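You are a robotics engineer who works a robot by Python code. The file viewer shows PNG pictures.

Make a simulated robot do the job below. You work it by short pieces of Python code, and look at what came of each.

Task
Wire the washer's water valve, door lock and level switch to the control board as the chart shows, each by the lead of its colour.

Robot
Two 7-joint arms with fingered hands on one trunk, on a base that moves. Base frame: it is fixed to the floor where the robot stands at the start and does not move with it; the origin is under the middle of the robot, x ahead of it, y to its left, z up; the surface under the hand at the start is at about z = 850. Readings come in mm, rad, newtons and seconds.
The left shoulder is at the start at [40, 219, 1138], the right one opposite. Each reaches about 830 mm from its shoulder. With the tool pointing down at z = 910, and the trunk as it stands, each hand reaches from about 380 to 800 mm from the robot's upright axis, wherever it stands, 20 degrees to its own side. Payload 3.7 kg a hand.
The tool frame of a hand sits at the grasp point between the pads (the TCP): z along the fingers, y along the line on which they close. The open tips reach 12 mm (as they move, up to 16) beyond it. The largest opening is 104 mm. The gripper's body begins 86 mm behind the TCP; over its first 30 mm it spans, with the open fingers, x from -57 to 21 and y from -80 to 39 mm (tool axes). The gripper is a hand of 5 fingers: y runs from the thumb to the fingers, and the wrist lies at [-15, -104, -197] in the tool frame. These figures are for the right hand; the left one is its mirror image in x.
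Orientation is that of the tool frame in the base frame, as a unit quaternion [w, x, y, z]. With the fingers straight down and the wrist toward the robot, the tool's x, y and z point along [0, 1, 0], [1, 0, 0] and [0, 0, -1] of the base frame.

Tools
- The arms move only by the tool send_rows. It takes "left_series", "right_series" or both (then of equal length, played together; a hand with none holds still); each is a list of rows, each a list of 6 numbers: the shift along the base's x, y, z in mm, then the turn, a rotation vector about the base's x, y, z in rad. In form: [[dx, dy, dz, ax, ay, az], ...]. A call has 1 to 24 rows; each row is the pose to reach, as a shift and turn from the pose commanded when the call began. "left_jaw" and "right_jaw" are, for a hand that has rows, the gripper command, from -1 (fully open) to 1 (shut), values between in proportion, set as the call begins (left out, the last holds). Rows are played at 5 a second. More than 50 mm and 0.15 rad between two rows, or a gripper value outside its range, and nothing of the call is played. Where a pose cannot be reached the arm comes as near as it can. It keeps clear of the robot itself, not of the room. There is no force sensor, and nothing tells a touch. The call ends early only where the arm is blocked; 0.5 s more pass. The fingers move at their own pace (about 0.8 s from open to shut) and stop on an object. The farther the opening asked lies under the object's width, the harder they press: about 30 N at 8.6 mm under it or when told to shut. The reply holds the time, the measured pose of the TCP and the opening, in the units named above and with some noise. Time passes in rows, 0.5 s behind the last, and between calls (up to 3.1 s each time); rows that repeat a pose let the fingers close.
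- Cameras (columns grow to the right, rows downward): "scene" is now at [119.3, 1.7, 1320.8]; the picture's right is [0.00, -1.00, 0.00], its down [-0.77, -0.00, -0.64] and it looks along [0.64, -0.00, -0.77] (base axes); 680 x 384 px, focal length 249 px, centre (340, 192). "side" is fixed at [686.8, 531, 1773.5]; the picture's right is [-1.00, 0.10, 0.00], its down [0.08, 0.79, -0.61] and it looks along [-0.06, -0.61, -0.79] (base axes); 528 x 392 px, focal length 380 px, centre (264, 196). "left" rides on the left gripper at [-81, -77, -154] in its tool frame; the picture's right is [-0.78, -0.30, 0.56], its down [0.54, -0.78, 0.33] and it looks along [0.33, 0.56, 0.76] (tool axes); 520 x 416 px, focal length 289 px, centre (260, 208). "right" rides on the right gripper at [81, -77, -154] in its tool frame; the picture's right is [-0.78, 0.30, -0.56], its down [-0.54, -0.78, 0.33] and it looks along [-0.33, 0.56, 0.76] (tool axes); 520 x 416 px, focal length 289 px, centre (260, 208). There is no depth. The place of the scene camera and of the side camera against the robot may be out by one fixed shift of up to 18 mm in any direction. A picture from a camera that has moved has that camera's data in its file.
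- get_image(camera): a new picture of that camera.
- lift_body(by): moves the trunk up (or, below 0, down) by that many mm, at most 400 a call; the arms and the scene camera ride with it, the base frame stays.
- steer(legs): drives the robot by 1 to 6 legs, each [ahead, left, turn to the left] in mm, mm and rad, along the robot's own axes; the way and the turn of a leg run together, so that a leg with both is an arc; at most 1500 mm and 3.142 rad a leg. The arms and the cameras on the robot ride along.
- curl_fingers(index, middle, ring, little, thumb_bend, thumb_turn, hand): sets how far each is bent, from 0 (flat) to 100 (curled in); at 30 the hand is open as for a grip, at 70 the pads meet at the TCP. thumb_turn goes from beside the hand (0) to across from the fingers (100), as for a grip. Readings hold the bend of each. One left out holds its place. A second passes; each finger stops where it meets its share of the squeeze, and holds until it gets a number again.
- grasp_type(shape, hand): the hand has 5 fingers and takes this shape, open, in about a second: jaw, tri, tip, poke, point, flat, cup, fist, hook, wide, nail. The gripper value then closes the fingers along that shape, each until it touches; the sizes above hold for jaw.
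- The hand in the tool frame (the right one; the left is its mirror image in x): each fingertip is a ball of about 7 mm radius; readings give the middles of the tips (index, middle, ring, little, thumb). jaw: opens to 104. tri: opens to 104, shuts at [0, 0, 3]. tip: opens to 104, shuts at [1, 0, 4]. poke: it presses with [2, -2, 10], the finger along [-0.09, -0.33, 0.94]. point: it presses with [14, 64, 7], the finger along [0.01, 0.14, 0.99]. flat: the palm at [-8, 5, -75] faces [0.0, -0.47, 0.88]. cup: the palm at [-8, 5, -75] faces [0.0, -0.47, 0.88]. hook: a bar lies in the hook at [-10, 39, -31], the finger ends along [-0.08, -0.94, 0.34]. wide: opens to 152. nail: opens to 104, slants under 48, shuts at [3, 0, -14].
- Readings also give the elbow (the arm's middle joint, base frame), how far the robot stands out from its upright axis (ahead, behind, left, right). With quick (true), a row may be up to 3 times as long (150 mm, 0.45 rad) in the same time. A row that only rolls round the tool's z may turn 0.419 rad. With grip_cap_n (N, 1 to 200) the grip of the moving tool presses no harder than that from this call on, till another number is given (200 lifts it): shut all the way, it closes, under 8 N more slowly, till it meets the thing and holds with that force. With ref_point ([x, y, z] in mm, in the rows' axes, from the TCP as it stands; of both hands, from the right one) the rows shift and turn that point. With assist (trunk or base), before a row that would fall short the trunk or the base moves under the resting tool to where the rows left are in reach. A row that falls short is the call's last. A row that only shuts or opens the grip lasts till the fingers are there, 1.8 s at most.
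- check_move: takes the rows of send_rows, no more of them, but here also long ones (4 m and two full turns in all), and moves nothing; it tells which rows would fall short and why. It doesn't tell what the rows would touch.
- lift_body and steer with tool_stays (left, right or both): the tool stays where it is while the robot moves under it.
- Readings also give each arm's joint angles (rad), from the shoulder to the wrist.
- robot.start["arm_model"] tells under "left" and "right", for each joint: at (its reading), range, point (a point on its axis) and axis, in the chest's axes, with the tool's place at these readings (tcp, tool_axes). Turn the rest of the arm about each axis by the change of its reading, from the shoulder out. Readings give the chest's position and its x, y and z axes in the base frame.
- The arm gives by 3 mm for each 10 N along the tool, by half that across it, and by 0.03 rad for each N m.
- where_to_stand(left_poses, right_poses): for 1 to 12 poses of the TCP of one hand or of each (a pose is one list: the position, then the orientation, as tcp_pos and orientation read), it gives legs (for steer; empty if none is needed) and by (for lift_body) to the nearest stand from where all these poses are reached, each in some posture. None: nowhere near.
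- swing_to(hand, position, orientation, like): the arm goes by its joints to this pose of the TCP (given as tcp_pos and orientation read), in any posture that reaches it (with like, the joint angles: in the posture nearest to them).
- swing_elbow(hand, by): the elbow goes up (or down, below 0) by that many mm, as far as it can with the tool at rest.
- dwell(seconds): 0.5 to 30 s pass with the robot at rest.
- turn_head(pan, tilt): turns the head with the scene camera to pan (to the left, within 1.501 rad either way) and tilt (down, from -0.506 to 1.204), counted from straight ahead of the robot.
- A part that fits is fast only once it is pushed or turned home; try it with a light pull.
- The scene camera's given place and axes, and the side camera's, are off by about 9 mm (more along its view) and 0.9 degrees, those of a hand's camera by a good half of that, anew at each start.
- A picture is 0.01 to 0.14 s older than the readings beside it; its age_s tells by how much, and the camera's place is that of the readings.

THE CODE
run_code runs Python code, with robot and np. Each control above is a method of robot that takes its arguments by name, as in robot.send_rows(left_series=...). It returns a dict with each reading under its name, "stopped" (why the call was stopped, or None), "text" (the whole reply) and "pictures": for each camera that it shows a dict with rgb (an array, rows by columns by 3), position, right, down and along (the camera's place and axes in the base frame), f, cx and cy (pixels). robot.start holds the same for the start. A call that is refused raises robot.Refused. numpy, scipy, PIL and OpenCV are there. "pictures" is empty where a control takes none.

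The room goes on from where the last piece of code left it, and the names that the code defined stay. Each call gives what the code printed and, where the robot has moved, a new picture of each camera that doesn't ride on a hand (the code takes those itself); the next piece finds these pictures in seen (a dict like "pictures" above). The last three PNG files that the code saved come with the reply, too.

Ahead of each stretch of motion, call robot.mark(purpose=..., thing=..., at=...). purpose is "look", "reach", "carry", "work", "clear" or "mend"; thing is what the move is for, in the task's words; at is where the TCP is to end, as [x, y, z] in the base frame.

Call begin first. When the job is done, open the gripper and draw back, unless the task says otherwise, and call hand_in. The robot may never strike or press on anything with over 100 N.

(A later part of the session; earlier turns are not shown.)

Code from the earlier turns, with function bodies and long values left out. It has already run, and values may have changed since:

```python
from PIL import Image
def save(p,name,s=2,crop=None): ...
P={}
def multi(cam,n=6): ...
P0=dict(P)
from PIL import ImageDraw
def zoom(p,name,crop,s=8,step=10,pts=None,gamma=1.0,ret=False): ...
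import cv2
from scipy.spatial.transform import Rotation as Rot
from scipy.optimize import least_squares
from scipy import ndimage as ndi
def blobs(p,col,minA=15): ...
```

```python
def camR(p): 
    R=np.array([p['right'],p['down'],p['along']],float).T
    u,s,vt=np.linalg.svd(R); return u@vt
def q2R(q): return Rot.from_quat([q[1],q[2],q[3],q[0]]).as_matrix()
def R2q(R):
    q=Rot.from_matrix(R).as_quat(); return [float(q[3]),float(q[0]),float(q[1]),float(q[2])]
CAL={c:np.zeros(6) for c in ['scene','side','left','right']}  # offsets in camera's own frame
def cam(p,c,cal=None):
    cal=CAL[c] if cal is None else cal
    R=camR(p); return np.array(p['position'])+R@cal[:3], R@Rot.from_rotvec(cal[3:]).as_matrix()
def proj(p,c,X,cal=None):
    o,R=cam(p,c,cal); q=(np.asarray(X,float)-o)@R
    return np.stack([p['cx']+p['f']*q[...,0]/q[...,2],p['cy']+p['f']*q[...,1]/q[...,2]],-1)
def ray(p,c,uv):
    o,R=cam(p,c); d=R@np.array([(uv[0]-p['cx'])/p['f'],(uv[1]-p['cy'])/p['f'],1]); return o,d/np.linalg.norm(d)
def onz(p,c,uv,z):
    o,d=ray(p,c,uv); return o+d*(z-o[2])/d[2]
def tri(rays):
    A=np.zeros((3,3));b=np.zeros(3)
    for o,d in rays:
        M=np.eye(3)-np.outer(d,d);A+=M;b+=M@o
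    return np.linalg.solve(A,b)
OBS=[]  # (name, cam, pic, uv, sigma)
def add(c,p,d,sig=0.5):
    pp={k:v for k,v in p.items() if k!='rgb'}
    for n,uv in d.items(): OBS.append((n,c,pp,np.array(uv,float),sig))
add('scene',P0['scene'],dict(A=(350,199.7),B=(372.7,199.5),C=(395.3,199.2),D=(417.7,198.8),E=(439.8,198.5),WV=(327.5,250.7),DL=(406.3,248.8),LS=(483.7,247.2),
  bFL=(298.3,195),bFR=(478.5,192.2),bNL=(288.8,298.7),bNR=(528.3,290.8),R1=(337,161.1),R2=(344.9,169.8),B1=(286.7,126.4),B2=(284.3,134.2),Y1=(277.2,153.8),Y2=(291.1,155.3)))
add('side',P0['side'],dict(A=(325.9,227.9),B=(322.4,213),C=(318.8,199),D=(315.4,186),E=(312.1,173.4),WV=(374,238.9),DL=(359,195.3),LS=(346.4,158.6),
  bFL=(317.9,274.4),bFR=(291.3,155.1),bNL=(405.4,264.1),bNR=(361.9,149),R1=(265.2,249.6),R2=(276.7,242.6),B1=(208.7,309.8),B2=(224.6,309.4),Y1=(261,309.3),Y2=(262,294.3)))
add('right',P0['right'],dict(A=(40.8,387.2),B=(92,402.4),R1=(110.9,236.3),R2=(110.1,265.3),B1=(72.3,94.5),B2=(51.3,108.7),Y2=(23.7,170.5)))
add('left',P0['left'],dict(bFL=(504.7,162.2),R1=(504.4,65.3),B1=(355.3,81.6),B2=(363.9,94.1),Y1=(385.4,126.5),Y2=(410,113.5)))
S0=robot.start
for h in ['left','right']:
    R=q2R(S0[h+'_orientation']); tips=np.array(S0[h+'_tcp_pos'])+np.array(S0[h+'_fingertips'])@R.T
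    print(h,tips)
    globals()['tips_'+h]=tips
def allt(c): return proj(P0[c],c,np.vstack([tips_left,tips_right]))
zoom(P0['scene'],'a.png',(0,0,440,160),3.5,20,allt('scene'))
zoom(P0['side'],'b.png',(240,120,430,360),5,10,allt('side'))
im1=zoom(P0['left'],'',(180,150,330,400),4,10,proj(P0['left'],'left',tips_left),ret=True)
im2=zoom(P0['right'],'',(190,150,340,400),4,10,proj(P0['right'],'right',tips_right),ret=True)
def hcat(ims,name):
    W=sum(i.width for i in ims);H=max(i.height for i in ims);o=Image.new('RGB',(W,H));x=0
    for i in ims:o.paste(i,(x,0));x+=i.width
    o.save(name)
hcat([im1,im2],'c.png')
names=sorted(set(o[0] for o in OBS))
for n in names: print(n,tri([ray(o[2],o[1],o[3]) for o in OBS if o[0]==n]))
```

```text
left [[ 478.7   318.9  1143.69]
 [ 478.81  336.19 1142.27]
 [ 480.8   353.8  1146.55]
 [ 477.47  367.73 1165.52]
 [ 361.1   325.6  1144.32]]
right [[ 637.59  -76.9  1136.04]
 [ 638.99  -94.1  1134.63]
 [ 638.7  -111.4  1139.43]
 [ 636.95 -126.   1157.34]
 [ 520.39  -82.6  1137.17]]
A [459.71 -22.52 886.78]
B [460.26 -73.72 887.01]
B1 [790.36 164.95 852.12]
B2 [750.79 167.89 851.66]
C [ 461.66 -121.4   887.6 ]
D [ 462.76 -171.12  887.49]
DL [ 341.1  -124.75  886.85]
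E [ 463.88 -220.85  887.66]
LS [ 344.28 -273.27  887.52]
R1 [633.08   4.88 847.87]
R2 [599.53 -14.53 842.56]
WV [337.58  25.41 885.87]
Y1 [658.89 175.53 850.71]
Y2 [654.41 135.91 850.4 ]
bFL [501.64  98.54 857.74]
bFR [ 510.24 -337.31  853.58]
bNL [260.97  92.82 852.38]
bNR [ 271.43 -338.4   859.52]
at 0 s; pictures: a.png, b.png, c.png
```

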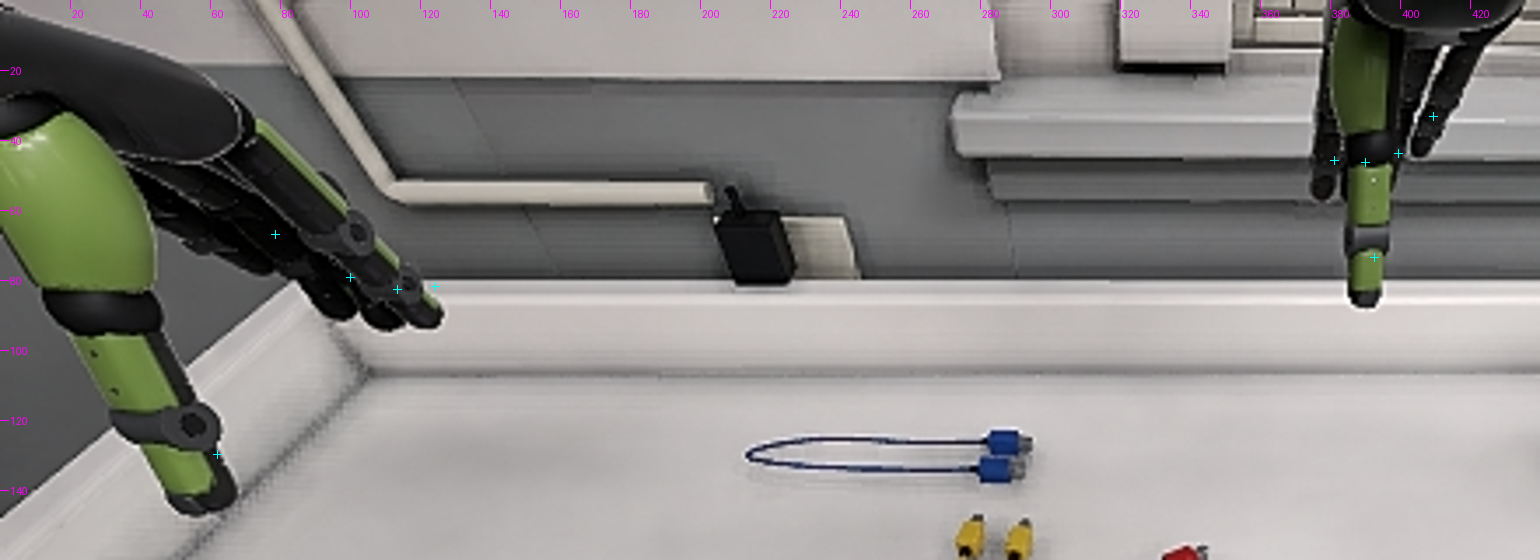

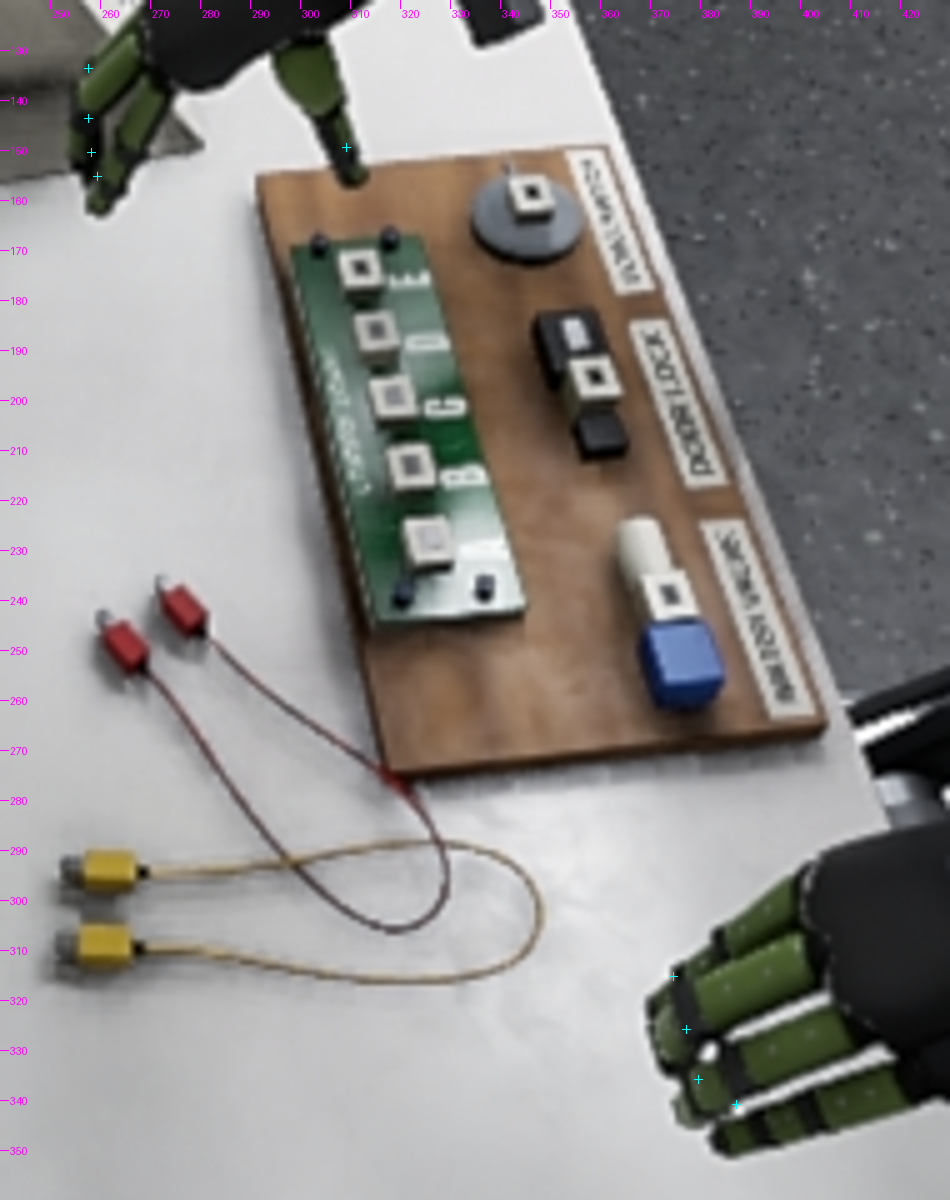

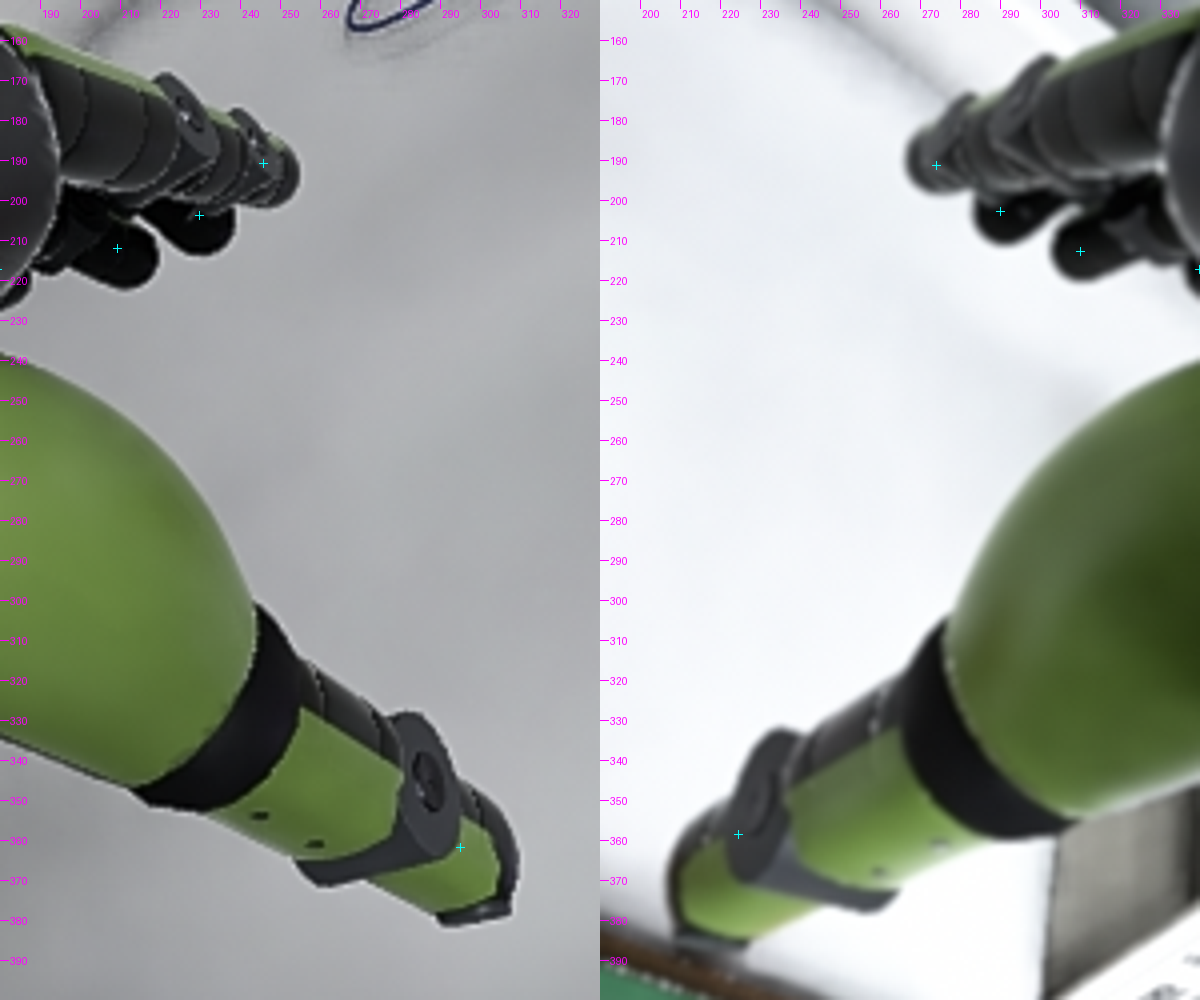

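```python
KN=[] # known points (cam,pic,X,uv,sig)
def addk(c,p,lst,sig):
    pp={k:v for k,v in p.items() if k!='rgb'}
    for X,uv in lst: KN.append((c,pp,np.array(X),np.array(uv,float),sig))
L,Rr=tips_left,tips_right
addk('scene',P0['scene'],[(L[0],(122.3,89.7)),(L[1],(110,90)),(L[2],(97,87)),(Rr[0],(378,53)),(Rr[3],(406.3,41.7))],1.0)
addk('scene',P0['scene'],[(L[4],(58.6,140)),(Rr[4],(390,83))],2.5)
addk('side',P0['side'],[(Rr[0],(259.8,160)),(Rr[4],(310.4,154.6)),(L[3],(385.4,348)),(L[2],(378,341.6))],1.0)
addk('left',P0['left'],[(L[0],(246.5,193.5)),(L[1],(230.5,205.5)),(L[2],(211.5,214))],1.5)
addk('right',P0['right'],[(Rr[0],(274.5,190.3)),(Rr[1],(291.3,202.8)),(Rr[2],(311,212))],1.5)
CN=['scene','side','left','right']
PT={}
def BA(verbose=True):
    names=sorted(set(o[0] for o in OBS))
    x0=np.concatenate([CAL[c] for c in CN]+[PT[n] if n in PT else tri([ray(o[2],o[1],o[3]) for o in OBS if o[0]==n]) for n in names])
    def unpack(x): return {c:x[6*i:6*i+6] for i,c in enumerate(CN)},{n:x[24+3*i:27+3*i] for i,n in enumerate(names)}
    def res(x):
        cal,pt=unpack(x); r=[]
        for n,c,p,uv,s in OBS: r+=list((proj(p,c,pt[n],cal[c])-uv)/s)
        for c,p,X,uv,s in KN: r+=list((proj(p,c,X,cal[c])-uv)/s)
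        for c in CN:
            a,b=(9,0.011) if c in('scene','side') else (3,0.006)
            r+=list(cal[c][:3]/a)+list(cal[c][3:]/b)
        for g,s in [(['A','B','C','D','E'],.2),(['WV','DL','LS'],.5),(['R1','R2','B1','B2','Y1','Y2'],.5),(['bFL','bFR','bNL','bNR'],.3)]:
            z=np.array([pt[n][2] for n in g]); r+=list((z-z.mean())/s)
        ss=np.array([pt[n] for n in 'ABCDE']); r+=list((np.diff(ss,2,axis=0)/0.2).ravel())
        return np.array(r)
    o=least_squares(res,x0,loss='soft_l1',f_scale=2,x_scale='jac')
    cal,pt=unpack(o.x); CAL.update(cal); PT.update(pt)
    if verbose:
        C=np.linalg.inv(o.jac.T@o.jac); sd=np.sqrt(np.diag(C))
        for c in CN: print(c,CAL[c][:3],np.degrees(CAL[c][3:]))
        for i,n in enumerate(names): print(n,PT[n],sd[24+3*i:27+3*i])
        print('cost',o.cost,len(o.fun))
        for n,c,p,uv,s in OBS:
            e=proj(p,c,PT[n])-uv
            if np.linalg.norm(e)>2*s: print('  res',n,c,e)
        for c,p,X,uv,s in KN:
            e=proj(p,c,X)-uv
            if np.linalg.norm(e)>1.5*s: print('  resK',c,e)
BA()
```

```text
scene [ -2.08 -10.68  -3.41] [0.14 0.86 0.02]
side [ 5.   -6.68 -4.19] [ 0.35 -0.35 -0.1 ]
left [ 0.26 -0.86 -3.09] [ 0.17 -0.24 -0.29]
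right [-0.01 -0.04  4.78] [-0.14 -0.1  -0.25]
A [461.76 -26.39 904.04] [1.26 1.07 1.81]
B [462.83 -76.2  904.04] [1.25 1.15 1.81]
B1 [789.   158.74 861.46] [2.07 1.08 2.01]
B2 [749.42 161.85 861.52] [1.92 1.02 2.  ]
C [ 463.91 -125.98  904.04] [1.31 1.31 1.81]
D [ 465.01 -175.74  904.03] [1.43 1.53 1.81]
DL [ 344.5  -128.71  903.71] [1.54 1.77 2.21]
E [ 466.12 -225.48  904.03] [1.62 1.79 1.82]
LS [ 347.61 -277.29  903.67] [1.77 2.37 2.22]
R1 [632.38   1.18 861.31] [1.49 1.06 1.99]
R2 [598.28 -19.01 861.33] [1.44 1.09 1.99]
WV [340.94  20.1  903.67] [1.39 1.41 2.18]
Y1 [659.95 169.63 861.54] [1.69 0.97 1.99]
Y2 [653.67 129.99 861.51] [1.57 0.91 1.98]
bFL [503.19  94.15 870.99] [1.4  1.01 2.04]
bFR [ 512.32 -342.4   870.97] [2.16 2.52 2.06]
bNL [265.5  87.  871. ] [1.37 1.49 2.05]
bNR [ 276.03 -346.51  871.05] [1.97 2.88 2.07]
cost 14.397591395202895 183
at 0 s; pictures: none, as the robot has not moved
```

```python
def colmap(p,col):
    a=np.asarray(p['rgb'],float); r,g,b=a[...,0],a[...,1],a[...,2]; s=r+g+b+1
    return {'r':(r-np.maximum(g,b))/s,'b':(b-np.maximum(r,g))/s,'y':(np.minimum(r,g)-b)/s}[col]
import itertools
SG=np.array(list(itertools.product([-1,1],repeat=3)),float)
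def boxpts(c,R,h): return c+(SG*h)@R.T
def sdf_poly(pts,Q):
    hull=cv2.convexHull(pts.astype('float32'),returnPoints=False).ravel(); V=pts[hull]
    E=np.roll(V,-1,0)-V; N=np.stack([E[:,1],-E[:,0]],1); N/=np.linalg.norm(N,axis=1)[:,None]+1e-9
    if (N[0]@(V.mean(0)-V[0]))>0: N=-N
    return (Q@N.T-(N*V).sum(1)).max(1)
def outline(p,col,uv,rad,thr,up=4):
    x0,y0=int(max(uv[0]-rad,0)),int(max(uv[1]-rad,0))
    a=np.asarray(p['rgb'],float)[y0:int(uv[1]+rad),x0:int(uv[0]+rad)]
    a=cv2.resize(a,None,fx=up,fy=up,interpolation=cv2.INTER_CUBIC)
    m=colmap({'rgb':a},col)>thr
    m=ndi.binary_opening(m,np.ones((3*up,3*up)))
    l,n=ndi.label(m); k=l[int((uv[1]-y0)*up),int((uv[0]-x0)*up)]
    if k==0: return None
    cs,_=cv2.findContours((l==k).astype('uint8'),cv2.RETR_EXTERNAL,cv2.CHAIN_APPROX_NONE)
    return (cs[0][:,0,:]+.5)/up+[x0,y0]
yaw0=dict(R1=-55,R2=-55,B1=-95,B2=-95,Y1=-10,Y2=-10)
PL={}
for n in yaw0:
    col=n[0].lower(); data=[]
    for c in ['left','right','side']:
        uv=proj(P0[c],c,PT[n])
        if 12<uv[0]<508:
            o=outline(P0[c],col,uv,22,{'r':.17,'b':.12,'y':.14}[col])
            if o is not None: data.append((c,o[::3]))
    def res(x):
        R=Rot.from_euler('z',x[3]).as_matrix()
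        return np.concatenate([sdf_poly(proj(P0[c],c,boxpts(x[:3],R,x[4:7])),o) for c,o in data]+[(x[:3]-PT[n])*1.0])
    o=least_squares(res,np.r_[PT[n],np.radians(yaw0[n]),15,9,8],loss='soft_l1',f_scale=.5)
    PL[n]=o.x; print(n,o.x[:3],np.degrees(o.x[3]),2*o.x[4:],[d[0] for d in data])
# hole and housing
for uv in [(188,400),(254,413),(219,476),(150,458),(168,338),(320,388),(236,532),(80,488)]:
    print(onz(P0['right'],'right',(uv[0]/5,uv[1]/5+300),904)-PT['A'])
# nose tips
for n,uv in dict(R1=(132,235.8),R2=(131.8,264.6)).items(): print(n,onz(P0['right'],'right',uv,861.4)-PT[n])
# cable lengths
yl=[(258,159),(251,182)]
def clen(c,uvs,z=856):
    X=np.array([onz(P0[c],c,u,z) for u in uvs]); return X,np.linalg.norm(np.diff(X,axis=0),axis=1).sum()
f=lambda l:[(u/9+190,v/9+220) for u,v in l]
print(clen('side',f([(715,670),(850,667),(970,655),(1100,630),(1230,618),(1330,635),(1395,675),(1422,745),(1400,810),(1330,850),(1200,866),(1050,858),(900,832),(800,812),(710,806)])))
print(clen('side',f([(715,310),(770,375),(850,490),(930,605),(1000,680),(1080,745),(1160,775),(1225,750),(1255,690),(1235,605),(1185,520),(1100,460),(980,385),(900,325),(820,245)])))
```

```text
R1 [633.21   1.03 858.8 ] -59.83483016868465 [24.76 13.26 18.62] ['left', 'right', 'side']
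R2 [598.7  -19.11 861.02] -61.140180366809666 [27.09 16.62  0.67] ['right', 'side']
B1 [789.22 158.56 861.04] -93.00790099363243 [23.92 12.63 16.66] ['left', 'right', 'side']
B2 [749.77 161.74 861.21] -92.95557490726517 [24.28 13.22 16.77] ['left', 'right', 'side']
Y1 [659.87 169.87 862.58] -8.245747251009961 [ 24.04  15.09 -12.14] ['left', 'side']
Y2 [654.28 129.94 860.74] -8.184205001001544 [24.18 13.92 16.14] ['left', 'right', 'side']
[ 4.38  6.19 -0.04]
[ 5.64 -5.42 -0.04]
[-5.   -6.17 -0.04]
[-5.51  6.18 -0.04]
[12.34 15.55 -0.04]
[ 12.62 -13.6   -0.04]
[-12.11 -14.29  -0.04]
[-12.53  13.57  -0.04]
R1 [ 14.63 -22.88   0.09]
R2 [ 13.48 -23.27   0.07]
(array([[634.01, 130.48, 856.  ],
       [595.56, 133.22, 856.  ],
       [560.94, 132.86, 856.  ],
       [522.64, 128.85, 856.  ],
       [484.76, 128.74, 856.  ],
       [457.21, 136.58, 856.  ],
       [441.35, 150.24, 856.  ],
       [438.43, 171.35, 856.  ],
       [448.79, 189.23, 856.  ],
       [470.53, 198.56, 856.  ],
       [507.03, 199.62, 856.  ],
       [547.71, 193.53, 856.  ],
       [587.84, 182.37, 856.  ],
       [614.73, 174.12, 856.  ],
       [639.44, 170.06, 856.  ]]), np.float64(437.240967316956))
(array([[622.22,  14.76, 856.  ],
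       [607.93,  38.46, 856.  ],
       [588.63,  78.43, 856.  ],
       [570.19, 116.63, 856.  ],
       [553.55, 141.12, 856.  ],
       [534.09, 162.3 , 856.  ],
       [513.29, 173.03, 856.  ],
       [493.81, 167.58, 856.  ],
       [481.92, 150.91, 856.  ],
       [482.55, 124.94, 856.  ],
       [491.97,  97.27, 856.  ],
       [513.5 ,  75.79, 856.  ],
       [545.27,  47.81, 856.  ],
       [566.53,  25.26, 856.  ],
       [587.47,  -4.88, 856.  ]]), np.float64(432.6082031862016))
at 0 s; pictures: none, as the robot has not moved
```

```python
AM=robot.start['arm_model']
def rodr(a,t):
    K=np.array([[0,-a[2],a[1]],[a[2],0,-a[0]],[-a[1],a[0],0]]); return np.eye(3)+np.sin(t)*K+(1-np.cos(t))*K@K
ARM={}
for h in AM:
    m=AM[h]; ax=np.array(m['axis']); ax/=np.linalg.norm(ax,axis=1)[:,None]
    Rt=np.array(m['tool_axes']).T; u,s,vt=np.linalg.svd(Rt)
    ARM[h]=dict(q0=np.array(m['at']),rng=np.array(m['range']),pt=np.array(m['point']),ax=ax,tcp=np.array(m['tcp']),R=u@vt)
def fk(h,q):
    m=ARM[h]; R=np.eye(3); t=np.zeros(3); ps=[];as_=[]
    for i in range(7):
        ps.append(R@m['pt'][i]+t); as_.append(R@m['ax'][i])
        Ri=rodr(m['ax'][i],q[i]-m['q0'][i]); t=t+R@(m['pt'][i]-Ri@m['pt'][i]); R=R@Ri
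    return R@m['tcp']+t,R@m['R'],np.array(ps),np.array(as_)
def ik(h,p,R,q,it=60,margin=0.05):
    m=ARM[h]; lo,hi=m['rng'][:,0]+margin,m['rng'][:,1]-margin; q=np.clip(np.array(q,float),lo,hi); mid=(lo+hi)/2
    for k in range(it):
        pp,RR,ps,as_=fk(h,q)
        e=np.r_[(p-pp)/300,Rot.from_matrix(R@RR.T).as_rotvec()]
        if np.linalg.norm(e)<1e-3: return q,True
        J=np.vstack([np.cross(as_,pp-ps).T/300,as_.T])
        w=np.ones(7)
        for _ in range(2):
            Jw=J*w; dq=w*(Jw.T@np.linalg.solve(Jw@Jw.T+1e-3*np.eye(6),e))
            bad=((q<=lo+1e-6)&(dq<0))|((q>=hi-1e-6)&(dq>0))
            if not bad.any():break
            w[bad]=0
        n=np.abs(dq).max()
        if n>0.5:dq*=0.5/n
        q=np.clip(q+dq,lo,hi)
    return q,False
rng=np.random.default_rng(0)
def tochest(p,R,base):
    bx,by,bh,cz=base; Rb=Rot.from_euler('z',bh).as_matrix()
    return Rb.T@(np.array(p)-[bx,by,cz])-[5.3,1.4,0],Rb.T@R
def sols(h,p,R,base=(-3.2,0.4,0,1137),n=10):
    pc,Rc=tochest(p,R,base); out=[]
    for i in range(n):
        m=ARM[h]; q0=m['q0'] if i==0 else rng.uniform(m['rng'][:,0],m['rng'][:,1])*0.8
        q,ok=ik(h,pc,Rc,q0)
        if ok: out.append(q)
    return out
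def marg(h,q): m=ARM[h]['rng']; return np.minimum(q-m[:,0],m[:,1]-q).min()
def graspR(n,ydir,th):
    # n nose dir, ydir closing line, 'dn' = plug's underside dir; tool z = cos*dn+sin*n
    n=np.array(n,float); y=np.array(ydir,float); dn=np.array([0,0,-1.])
    z=np.cos(th)*dn+np.sin(th)*n; return np.array([np.cross(y,z),y,z]).T
def pickR(yaw,sgn,th):
    n=np.array([np.cos(yaw),np.sin(yaw),0]); y=sgn*np.cross([0,0,1],n); return graspR(n,y,th)
# sgn=+1: nose toward tool -x ; sgn=-1: nose toward tool +x
def insR(yy,sgn,th):
    y=np.array([np.cos(yy),np.sin(yy),0]); n=np.array([0,0,-1.])
    Rp=pickR(0,sgn,th); n0=np.array([1,0,0.]); y0=Rp[:,1]
    A=np.array([n0,y0,np.cross(n0,y0)]).T; B=np.array([n,y,np.cross(n,y)]).T
    return B@A.T@Rp
print(pickR(0,1,.6).T@[1,0,0])
for h in ['left','right']:
    _,_,ps,_=fk(h,ARM[h]['q0']); print(h,np.linalg.norm(ps[3]-ps[1]),np.linalg.norm(ps[5]-ps[3]),ARM[h]['R'].T@(ps[5]-ARM[h]['tcp']),ARM[h]['R'].T@(ps[6]-ARM[h]['tcp']))
    for sgn in (1,-1):
        idx=(h=='left')==(sgn==1); th=np.radians(35 if idx else 50)
        s=h+(' nose-index ' if idx else ' nose-little ')
        for n in PL:
            so=sols(h,PT[n],pickR(PL[n][3],sgn,th)); s+=' %s:%s'%(n,'%.2f'%max(marg(h,q) for q in so) if so else '-')
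        print(s)
        for yy in (0,180,90,-90):
            s='    ins y=%d'%yy
            for n in ['A','D','E','WV','DL','LS']:
                so=sols(h,PT[n]+[0,0,15],insR(np.radians(yy+1.25),sgn,th)); s+=' %s:%s'%(n,'%.2f'%max(marg(h,q) for q in so) if so else '-')
            print(s)
```

```text
[-0.83  0.    0.56]
left 317.8552028833255 293.48127708594967 [  14.97 -104.39 -197.29] [  14.98  -71.32 -153.3 ]
left nose-index  R1:0.09 R2:0.11 B1:- B2:- Y1:0.40 Y2:0.47
    ins y=0 A:- D:- E:- WV:- DL:- LS:-
    ins y=180 A:0.49 D:0.31 E:0.06 WV:0.71 DL:0.71 LS:0.25
    ins y=90 A:- D:- E:- WV:- DL:- LS:-
    ins y=-90 A:0.33 D:0.45 E:0.29 WV:- DL:0.28 LS:0.05
left nose-little  R1:- R2:0.46 B1:- B2:- Y1:1.13 Y2:0.97
    ins y=0 A:0.31 D:0.55 E:0.38 WV:- DL:0.26 LS:0.19
    ins y=180 A:- D:- E:- WV:- DL:- LS:-
    ins y=90 A:0.14 D:- E:- WV:0.12 DL:- LS:-
    ins y=-90 A:0.33 D:- E:- WV:0.39 DL:0.21 LS:-
right 317.85067248631077 293.5075637866936 [ -15.03 -104.49 -197.29] [ -15.02  -71.36 -153.34]
right nose-little  R1:0.36 R2:0.31 B1:- B2:- Y1:0.21 Y2:0.37
    ins y=0 A:0.39 D:0.44 E:0.52 WV:- DL:- LS:0.25
    ins y=180 A:- D:0.05 E:0.07 WV:- DL:0.17 LS:0.08
    ins y=90 A:0.40 D:0.27 E:0.13 WV:0.30 DL:0.66 LS:0.32
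    ins y=-90 A:0.10 D:0.11 E:0.12 WV:0.07 DL:0.07 LS:-
right nose-index  R1:- R2:- B1:- B2:- Y1:- Y2:-
    ins y=0 A:0.07 D:0.22 E:0.12 WV:- DL:0.09 LS:-
    ins y=180 A:0.20 D:0.25 E:0.07 WV:0.79 DL:0.43 LS:0.28
    ins y=90 A:0.26 D:0.25 E:0.31 WV:- DL:- LS:0.07
    ins y=-90 A:- D:- E:- WV:- DL:0.06 LS:0.05
at 0 s; pictures: none, as the robot has not moved
```

```python
def pose(p,R): return [float(v) for v in p]+R2q(R)
for h in ['left','right']:
    for sgn in (1,-1):
        idx=(h=='left')==(sgn==1); th=np.radians(35 if idx else 50)
        for yy in (0,180):
            picks={n:pose(PT[n],pickR(PL[n][3],sgn,th)) for n in ['R1','R2','B2','Y1','Y2']}
            ins=[pose(PT[n]+[0,0,15],insR(np.radians(yy+1.25),sgn,th)) for n in ['A','D','E','WV','DL','LS']]
            for lab,ps in [('all',list(picks.values())+ins),('noblue',[v for k,v in picks.items() if k!='B2']+ins),('ins',ins),('blue',[picks['B2']])]:
                try:
                    r=robot.where_to_stand(**{h+'_poses':ps}); print(h,'idx' if idx else 'little',yy,lab,r['text'].replace('\n',' | '))
                except robot.Refused as e: print(h,sgn,yy,lab,'refused',e)
```

```text
left idx 0 all legs: [[0.0, 0.0, -1.047]] | by: 0.0
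left idx 0 noblue legs: [[-75.0, -150.0, 0.0], [0.0, 0.0, -0.524]] | by: -100.0
left idx 0 ins legs: [[-75.0, -300.0, 0.0]] | by: 0.0
left idx 0 blue legs: [[150.0, 0.0, 0.0]] | by: 0.0
left idx 180 all legs: [[150.0, -75.0, 0.0]] | by: 0.0
left idx 180 noblue legs: [[150.0, -75.0, 0.0]] | by: 0.0
left idx 180 ins legs: [[150.0, 0.0, 0.0]] | by: 0.0
left idx 180 blue legs: [[150.0, 0.0, 0.0]] | by: 0.0
left little 0 all legs: None | by: None
left little 0 noblue legs: [[75.0, 0.0, 0.0], [0.0, 0.0, -0.262]] | by: -300.0
left little 0 ins legs: [[-75.0, -75.0, 0.0]] | by: 0.0
left little 0 blue legs: [[75.0, 225.0, 0.0], [0.0, 0.0, -1.047]] | by: -100.0
left little 180 all legs: None | by: None
left little 180 noblue legs: [[150.0, -225.0, 0.0], [0.0, 0.0, -0.262]] | by: 0.0
left little 180 ins legs: [[150.0, -300.0, 0.0]] | by: 0.0
left little 180 blue legs: [[75.0, 225.0, 0.0], [0.0, 0.0, -1.047]] | by: -100.0
right little 0 all legs: [[150.0, 300.0, 0.0], [0.0, 0.0, 0.262]] | by: 0.0
right little 0 noblue legs: [[75.0, 75.0, 0.0]] | by: -300.0
right little 0 ins legs: [[-75.0, 0.0, 0.0]] | by: 0.0
right little 0 blue legs: [[225.0, 300.0, 0.0]] | by: 0.0
right little 180 all legs: [[150.0, 300.0, 0.0]] | by: 0.0
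right little 180 noblue legs: [[150.0, 75.0, 0.0]] | by: 0.0
right little 180 ins legs: [[150.0, 75.0, 0.0]] | by: 0.0
right little 180 blue legs: [[225.0, 300.0, 0.0]] | by: 0.0
right idx 0 all legs: None | by: None
right idx 0 noblue legs: [[75.0, 300.0, 0.0], [0.0, 0.0, 0.262]] | by: -300.0
right idx 0 ins legs: [[-75.0, 75.0, 0.0]] | by: 0.0
right idx 0 blue legs: [[75.0, 300.0, 0.0], [0.0, 0.0, 1.047]] | by: -100.0
right idx 180 all legs: None | by: None
right idx 180 noblue legs: [[150.0, 150.0, 0.0], [0.0, 0.0, 0.262]] | by: 0.0
right idx 180 ins legs: [[75.0, 0.0, 0.0]] | by: 0.0
right idx 180 blue legs: [[75.0, 300.0, 0.0], [0.0, 0.0, 1.047]] | by: -100.0
at 0 s; pictures: scene, side
```

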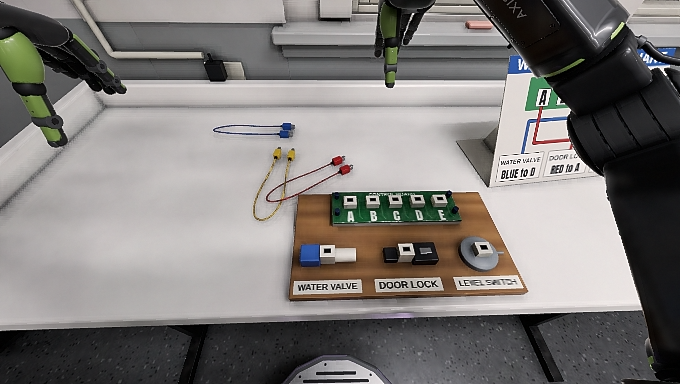

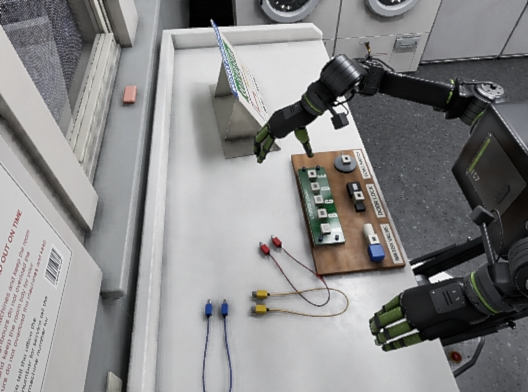

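```python
zoom(P0['side'],'a.png',(195,10,295,160),7)
zoom(P0['scene'],'b.png',(450,40,680,200),6)
import time
def rodrB(a,t):
    K=np.array([[0,-a[2],a[1]],[a[2],0,-a[0]],[-a[1],a[0],0]]); return np.eye(3)+np.sin(t)[:,None,None]*K+(1-np.cos(t))[:,None,None]*(K@K)
def fkB(h,q):
    m=ARM[h]; N=len(q); R=np.tile(np.eye(3),(N,1,1)); t=np.zeros((N,3)); ps=np.zeros((N,7,3)); as_=np.zeros((N,7,3))
    for i in range(7):
        ps[:,i]=R@m['pt'][i]+t; as_[:,i]=R@m['ax'][i]
        Ri=rodrB(m['ax'][i],q[:,i]-m['q0'][i]); R=R@Ri; t=ps[:,i]-R@m['pt'][i]
    return R@m['tcp']+t,R@m['R'],ps,as_
def ikB(h,p,R,q,it=40):
    m=ARM[h]; lo,hi=m['rng'].T; q=q.copy()
    for k in range(it):
        pp,RR,ps,as_=fkB(h,q)
        e=np.c_[(p-pp)/300,Rot.from_matrix(R@RR.transpose(0,2,1)).as_rotvec()]
        J=np.concatenate([np.cross(as_,pp[:,None]-ps)/300,as_],2).transpose(0,2,1)
        Jp=J.transpose(0,2,1)@np.linalg.inv(J@J.transpose(0,2,1)+2e-3*np.eye(6))
        g=np.exp(-(q-lo)/.25)-np.exp(-(hi-q)/.25); g=g/(np.abs(g).max(1,keepdims=True)+.1)*(0.25 if k<it-12 else 0.03 if k<it-4 else 0)
        dq=(Jp@(e[:,:,None]-J@g[:,:,None]))[:,:,0]+g
        dq*=np.minimum(1,0.6/np.abs(dq).max(1,keepdims=True))
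        q=np.clip(q+dq,lo,hi)
    ok=np.linalg.norm(e,axis=1)<5e-3
    return q,ok,np.minimum(q-lo,hi-q).min(1),ps
def quality(h,poses,bases,ns=6):
    ps=[];Rs=[]
    for b in bases:
        for p,R in poses:
            a,c=tochest(p,R,b); ps.append(a);Rs.append(c)
    ps=np.repeat(ps,ns,0);Rs=np.repeat(Rs,ns,0); m=ARM[h]
    q0=rng.uniform([-.3,.2,-1.2,.8,-2.2,-1.2,-2.3],[1.8,1.6,1.2,1.8,2.2,1.2,2.3],(len(ps),7))
    q,ok,mg,jp=ikB(h,ps,Rs,q0)
    mg=np.where(ok,mg,-1).reshape(len(bases),len(poses),ns); k=mg.argmax(2)
    q=q.reshape(len(bases),len(poses),ns,7)
    return mg.max(2),np.take_along_axis(q,k[:,:,None,None],2)[:,:,0]
def tasks(h,sgn,yy):
    idx=(h=='left')==(sgn==1); th=np.radians(35 if idx else 50); T={}
    for n in ['B2','R1','R2','Y1']: T[n]=(PT[n],pickR(PL[n][3],sgn,th))
    T['Bd']=(np.array([730,100,861]),pickR(np.radians(40),sgn,th)); T['Yd']=(np.array([560,150,861]),pickR(np.radians(35),sgn,th))
    for n in ['A','C','E','WV','DL','LS']: T[n]=(PT[n]+[0,0,20],insR(np.radians(yy+1.25),sgn,th))
    return T
t=time.time()
bases=[(bx,by,np.radians(bh),cz) for bx in (-75,0,75,140) for by in (-300,-150,0,150,300) for bh in (-60,-30,0,30) for cz in (1040,1200)]
QQ={}
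for cfg in [('left',1,180),('left',1,0),('left',-1,0),('right',1,0),('right',-1,180)]:
    T=tasks(*cfg); M,Q=quality(cfg[0],list(T.values()),bases,4); QQ[cfg]=(M,Q)
    print(cfg,list(T),time.time()-t)
    sc=np.minimum(M,0.5).sum(1)
    for i in np.argsort(-sc)[:5]: print('  ',bases[i][:2],round(np.degrees(bases[i][2])),bases[i][3],M[i])
```

```text
('left', 1, 180) ['B2', 'R1', 'R2', 'Y1', 'Bd', 'Yd', 'A', 'C', 'E', 'WV', 'DL', 'LS'] 2.7015175819396973
   (-75, 0) -60 1200 [0.62 0.62 0.51 0.51 0.25 0.43 0.37 0.9  0.9  0.48 0.45 0.66]
   (-75, 0) -60 1040 [0.68 0.43 0.31 0.6  0.54 0.41 0.5  0.47 0.76 0.18 0.31 0.53]
   (140, -150) 0 1200 [0.86 0.46 0.35 0.49 0.27 0.17 0.56 0.72 0.83 0.33 0.29 0.5 ]
   (0, -150) -60 1200 [0.39 0.47 0.35 0.62 0.7  0.52 0.13 0.57 0.61 0.56 0.26 0.21]
   (0, -150) -30 1040 [0.79 0.4  0.27 0.35 0.39 0.34 0.45 0.58 0.54 0.4  0.26 0.39]
('left', 1, 0) ['B2', 'R1', 'R2', 'Y1', 'Bd', 'Yd', 'A', 'C', 'E', 'WV', 'DL', 'LS'] 5.507485389709473
   (-75, 0) -60 1200 [0.62 0.62 0.51 0.63 0.25 0.35 0.06 0.2  0.16 0.05 0.12 0.05]
   (0, 0) -60 1200 [0.79 0.37 0.27 0.4  0.6  0.44 0.16 0.1  0.05 0.11 0.17 0.04]
   (0, -150) -30 1200 [ 0.41  0.59  0.47  0.61  0.45  0.29  0.25  0.14  0.03  0.02  0.2  -1.  ]
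   (-75, 0) -60 1040 [ 0.68  0.43  0.31  0.59  0.43  0.48  0.24  0.17  0.11  0.01  0.05 -1.  ]
   (-75, -300) 0 1200 [-1.    0.91  1.16  0.36 -1.    0.5   0.41  0.3   0.2   0.32  0.23  0.08]
('left', -1, 0) ['B2', 'R1', 'R2', 'Y1', 'Bd', 'Yd', 'A', 'C', 'E', 'WV', 'DL', 'LS'] 8.187607049942017
   (-75, 300) -60 1200 [-1.    0.66  0.56  0.91  0.97  0.61  0.53  0.69  0.76  0.16  0.47  0.56]
   (140, 300) -60 1200 [0.56 0.71 0.67 0.2  0.58 0.26 0.25 0.35 0.42 0.19 0.2  0.19]
   (-75, 300) -60 1040 [-1.    0.92  1.    0.7   0.72  0.38  0.43  0.5   0.6   0.04  0.56  0.46]
   (-75, 150) -30 1040 [-1.    0.51  0.78  0.97  0.9   0.42  0.47  0.67  0.61  0.01  0.43  0.37]
   (0, 150) -30 1200 [-1.    0.91  0.98  0.84  0.93  0.46  0.35  0.65  0.51  0.    0.42  0.26]
('right', 1, 0) ['B2', 'R1', 'R2', 'Y1', 'Bd', 'Yd', 'A', 'C', 'E', 'WV', 'DL', 'LS'] 10.825469732284546
   (0, 300) 30 1200 [0.53 0.6  0.51 0.72 0.11 0.83 0.58 0.57 0.4  0.27 0.57 0.12]
   (75, 300) 0 1040 [0.36 0.48 0.35 0.62 0.6  0.67 0.45 0.5  0.53 0.03 0.42 0.29]
   (140, 300) 0 1200 [0.22 0.46 0.36 0.58 0.86 0.63 0.39 0.66 0.76 0.08 0.44 0.39]
   (75, 300) 30 1200 [0.5  0.36 0.28 0.46 0.88 0.57 0.48 0.42 0.44 0.21 0.38 0.16]
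   (0, 300) 30 1040 [0.5  0.39 0.28 0.51 0.56 0.62 0.41 0.32 0.4  0.15 0.21 0.04]
('right', -1, 180) ['B2', 'R1', 'R2', 'Y1', 'Bd', 'Yd', 'A', 'C', 'E', 'WV', 'DL', 'LS'] 13.466771364212036
   (75, 150) 30 1200 [-1.    0.2   0.21  0.29  0.63  0.32  0.64  0.43  0.21  0.24  0.53  0.4 ]
   (140, 150) 30 1200 [-1.    0.23  0.23  0.26  0.48  0.2   0.49  0.6   0.41  0.07  0.43  0.54]
   (75, 0) 30 1200 [-1.    0.08  0.17  0.06  0.52  0.26  0.58  0.65  0.57  0.17  0.25  0.42]
   (140, 150) 0 1200 [-1.    0.14  0.18  0.1   0.58  0.35  0.19  0.21  0.05  0.31  0.3   0.06]
   (0, 150) 30 1200 [-1.    0.21  0.18  0.24  0.73  0.42  0.42  0.09 -1.    0.4   0.55  0.15]
at 0 s; pictures: a.png, b.png
```

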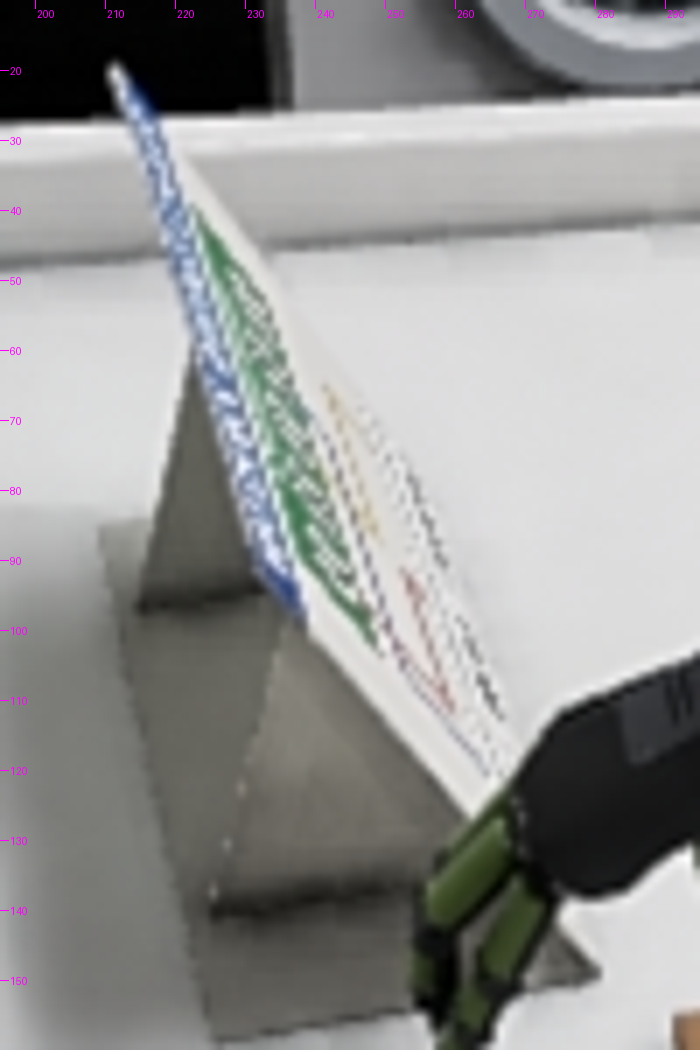

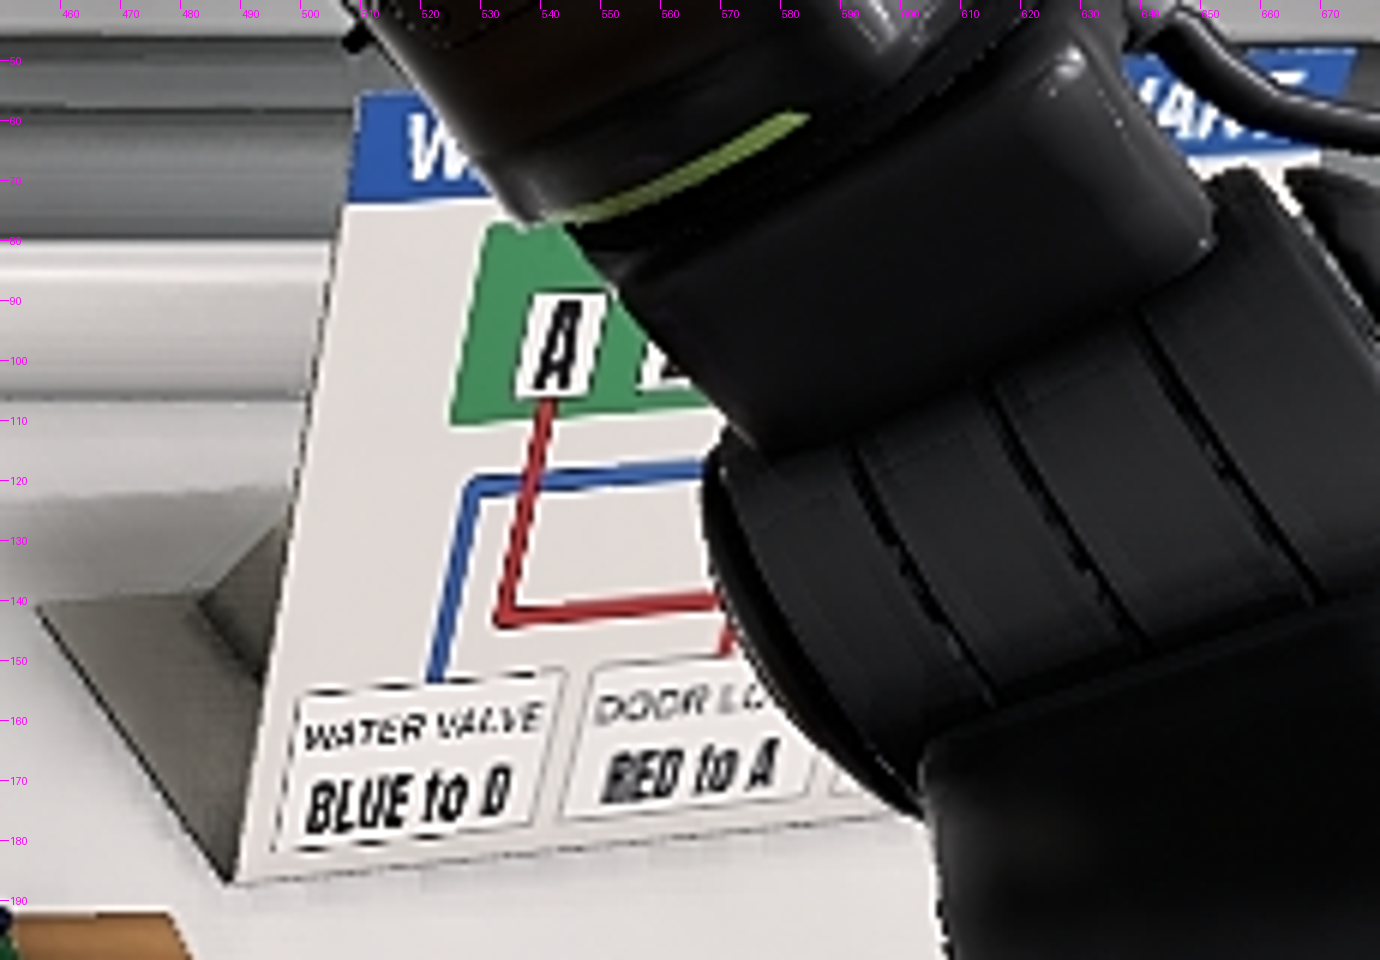

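```python
def virt(p,R,base,cur=(-3.2,0.4,-0.001,1137)):
    Rb=Rot.from_euler('z',base[2]).as_matrix(); Rc=Rot.from_euler('z',cur[2]).as_matrix()
    q=Rb.T@(np.array(p)-[base[0],base[1],base[3]])
    return Rc@q+[cur[0],cur[1],cur[3]],Rc@Rb.T@R
def torows(path,p0,R0): return [[float(v) for v in np.r_[np.array(p)-p0,Rot.from_matrix(R@R0.T).as_rotvec()]] for p,R in path]
pL=np.array(S0['left_tcp_pos']);RL=q2R(S0['left_orientation'])
T=tasks('left',1,180)
cands=[(-3,0,-45,1137),(-3,0,-60,1137),(-75,0,-60,1137),(0,-75,-45,1137),(50,-100,-30,1137),(140,-100,0,1137)]
for b in cands:
    b=(b[0],b[1],np.radians(b[2]),b[3])
    M,Q=quality('left',list(T.values()),[b],16)
    print(b,M[0])
    r=robot.where_to_stand(left_poses=[pose(*virt(p,R,b)) for p,R in T.values()]); print('   ',r['text'].replace('\n',' | '))
b=(-3,0,np.radians(-60),1137); M,Q=quality('left',list(T.values()),[b],16)
for n,q in zip(T,Q[0]): print(n,q)
up=np.array([0,0,80.])
path=[(T['B2'][0]+up,T['B2'][1]),T['B2'],(T['B2'][0]+up,T['B2'][1])]
r=robot.check_move(left_series=torows([virt(p,R,b) for p,R in path],pL,RL)); print(r)
```

```text
(-3, 0, np.float64(-0.7853981633974483), 1137) [0.97 0.37 0.28 0.46 0.42 0.21 0.62 0.68 0.85 0.19 0.24 0.55]
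    legs: [[75.0, 0.0, 0.0]] | by: 0.0
(-3, 0, np.float64(-1.0471975511965976), 1137) [0.72 0.26 0.15 0.4  0.6  0.43 0.47 0.54 0.65 0.15 0.11 0.35]
    legs: [] | by: -100.0
(-75, 0, np.float64(-1.0471975511965976), 1137) [0.8  0.52 0.4  0.6  0.59 0.53 0.62 0.84 0.91 0.33 0.36 0.57]
    legs: [[0.0, 75.0, 0.0]] | by: -100.0
(0, -75, np.float64(-0.7853981633974483), 1137) [0.89 0.33 0.22 0.49 0.48 0.47 0.65 0.62 0.71 0.26 0.17 0.36]
    legs: [[0.0, 75.0, 0.0]] | by: 0.0
(50, -100, np.float64(-0.5235987755982988), 1137) [1.12 0.29 0.19 0.43 0.3  0.16 0.59 0.58 0.69 0.2  0.14 0.37]
    legs: [[0.0, 0.0, -0.262]] | by: 0.0
(140, -100, np.float64(0.0), 1137) [1.17 0.37 0.27 0.39 0.2  0.25 0.62 0.67 0.75 0.19 0.23 0.54]
    legs: [] | by: -100.0
B2 [-0.38  0.76  1.32  1.3   1.18 -1.28  0.07]
R1 [-0.43  2.23 -0.77  2.26  0.03 -0.91 -2.58]
R2 [ 1.31  1.9  -1.92  2.36  0.24 -1.17  2.72]
Y1 [ 0.36  0.06  1.24  2.11 -0.67 -1.42  1.12]
Bd [ 1.38  0.19  1.76  1.21  0.82  1.19 -0.77]
Yd [-0.36  2.   -0.48  2.09  1.51 -1.49 -2.33]
A [ 0.8   2.07 -1.49  1.98 -0.15  1.13 -0.18]
C [ 1.08  1.82 -1.49  1.97 -0.36  0.97  0.21]
E [ 0.    1.02  0.16  1.86  2.02 -1.29 -2.24]
WV [ 0.3   2.32 -1.57  2.36  0.16  0.98 -0.85]
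DL [ 2.22  0.24  2.38  2.41  1.27  1.49 -1.43]
LS [ 0.49  1.27 -0.68  2.17  1.99 -0.67 -2.02]
{'stopped': None, 'text': 'every row is in reach\nleft fingertips at the last pose, as now bent (base frame): [[271.0, 777.0, 944.0], [260.0, 785.0, 933.0], [247.0, 794.0, 927.0], [226.0, 804.0, 934.0], [202.0, 681.0, 942.0]]', 'every row is in reach': '', 'left fingertips at the last pose, as now bent (base frame)': [[271.0, 777.0, 944.0], [260.0, 785.0, 933.0], [247.0, 794.0, 927.0], [226.0, 804.0, 934.0], [202.0, 681.0, 942.0]], 'pictures': {}}
at 0 s; pictures: scene, side
```

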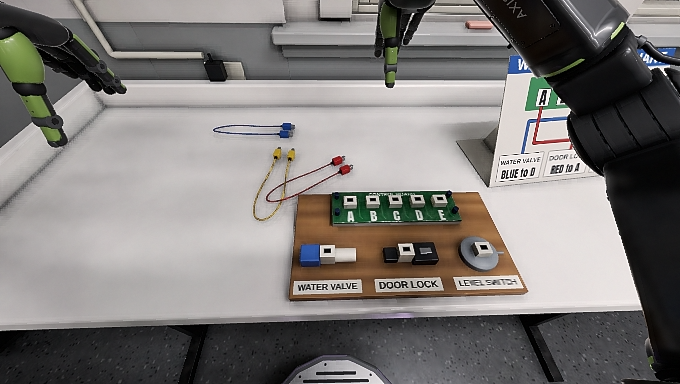

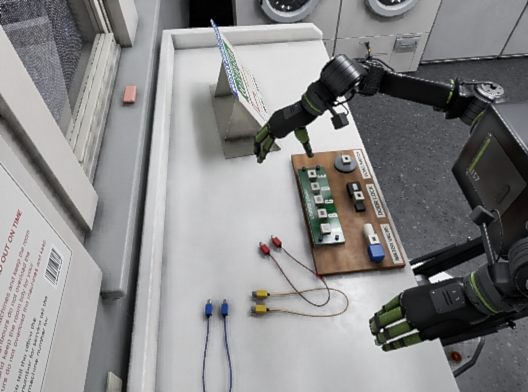

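```python
def rollpath(pa,Ra,pb,Rb,sign,n=4):
    rv=Rot.from_matrix(Rb@Ra.T).as_rotvec(); a=np.linalg.norm(rv); ax=rv/a
    if np.sign(ax[2])!=sign: ax=-ax; a=2*np.pi-a
    return [(pa+(pb-pa)*t,Rot.from_rotvec(ax*a*t).as_matrix()@Ra) for t in np.linspace(0,1,n+1)[1:]]
def short(t): return t.split('left fingertips')[0].replace('\n',' | ')[:420]
T['D']=(PT['D']+[0,0,20],T['A'][1])
def trial(b,pk,sk):
    pp,Rp=T[pk]; ps,Rs=T[sk]
    path=[(pp+up,Rp),(pp,Rp),(pp+[0,0,130],Rp)]+rollpath(pp+[0,0,130],Rp,ps+[0,0,60],Rs,-1)+[(ps-[0,0,8],Rs)]
    return short(robot.check_move(left_series=torows([virt(p,R,b) for p,R in path],pL,RL))['text'])
for b in [(-75,0,-60,1137),(-75,0,-60,1040),(-3,0,-45,1137),(140,-100,0,1137)]:
    b=(b[0],b[1],np.radians(b[2]),b[3]); print(b)
    for pk,sk in [('B2','D'),('Bd','WV'),('R2','A'),('R1','DL'),('Y1','C'),('Yd','LS')]:
        try: print('  ',pk,sk,trial(b,pk,sk))
        except robot.Refused as e: print(e)
```

```text
(-75, 0, np.float64(-1.0471975511965976), 1137)
   B2 D every row is in reach | 
   Bd WV left hand would fall short: row 1, 2, 3, 4 (row 1: joint 1, 7 at its end (1 is at the shoulder); short by 48.0 mm and 0.297 rad; another posture of the arm reaches the last pose; with assist the robot looks for a place from which the rows are in reach) | 
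   R2 A every row is in reach | 
   R1 DL every row is in reach | 
   Y1 C every row is in reach | 
   Yd LS left hand would fall short: row 4, 5, 6, 7, 8 (row 4: joint 2, 5 at its end (1 is at the shoulder); short by 51.0 mm and 2.339 rad; another posture of the arm reaches the last pose; with assist the robot looks for a place from which the rows are in reach) | 
(-75, 0, np.float64(-1.0471975511965976), 1040)
   B2 D every row is in reach | 
   Bd WV left hand would fall short: row 1, 2, 3, 4, 5, 6 (row 1: joint 5, 6 at its end (1 is at the shoulder); short by 157.0 mm and 1.047 rad; another posture of the arm reaches the last pose; with assist the robot looks for a place from which the rows are in reach) | 
   R2 A every row is in reach | 
   R1 DL every row is in reach | 
   Y1 C every row is in reach | 
   Yd LS left hand would fall short: row 4, 5, 6, 7 (row 4: joint 1, 2 at its end (1 is at the shoulder); short by 45.0 mm and 2.077 rad; another posture of the arm reaches the last pose; with assist the robot looks for a place from which the rows are in reach) | 
(-3, 0, np.float64(-0.7853981633974483), 1137)
   B2 D every row is in reach | 
   Bd WV left hand would fall short: row 1, 2, 3, 4, 5, 6, 7, 8 (row 1: joint 6, 7 at its end (1 is at the shoulder); short by 71.0 mm and 0.646 rad; another posture of the arm reaches the last pose; with assist the robot looks for a place from which the rows are in reach) | 
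   R2 A every row is in reach | 
   R1 DL every row is in reach | 
   Y1 C every row is in reach | 
   Yd LS left hand would fall short: row 1, 2, 3, 4, 5, 6, 7, 8 (row 1: joint 6, 7 at its end (1 is at the shoulder); short by 109.0 mm and 1.082 rad; another posture of the arm reaches the last pose; with assist the robot looks for a place from which the rows are in reach) | 
(140, -100, np.float64(0.0), 1137)
   B2 D left hand would fall short: row 2, 3, 4, 5, 6, 7, 8 (row 2: joint 1, 5 at its end (1 is at the shoulder); short by 69.0 mm and 0.0 rad; another posture of the arm reaches the last pose; with assist the robot looks for a place from which the rows are in reach) | 
   Bd WV left hand would fall short: row 1, 2, 3, 4, 5, 6, 7, 8 (row 1: joint 1, 2 at its end (1 is at the shoulder); short by 105.0 mm and 0.82 rad; another posture of the arm reaches the last pose; with assist the robot looks for a place from which the rows are in reach) | 
   R2 A left hand would fall short: row 2, 3, 7, 8 (row 2: joint 1, 2 at its end (1 is at the shoulder); short by 51.0 mm and 0.0 rad; another posture of the arm reaches the last pose; with assist the robot looks for a place from which the rows are in reach) | 
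   R1 DL left hand would fall short: row 2, 7, 8 (row 2: joint 1, 2 at its end (1 is at the shoulder); short by 34.0 mm and 0.0 rad; another posture of the arm reaches the last pose; with assist the robot looks for a place from which the rows are in reach) | 
   Y1 C left hand would fall short: row 1, 2, 3, 4, 5, 6, 7, 8 (row 1: joint 1, 7 at its end (1 is at the shoulder); short by 3.0 mm and 0.017 rad; another posture of the arm reaches the last pose; with assist the robot looks for a place from which the rows are in reach) | 
   Yd LS left hand would fall short: row 1, 2, 3, 4, 5, 6, 7, 8 (row 1: joint 6, 7 at its end (1 is at the shoulder); short by 70.0 mm and 0.716 rad; another posture of the arm reaches the last pose; with assist the robot looks for a place from which the rows are in reach) |
at 0 s; pictures: scene, side
```

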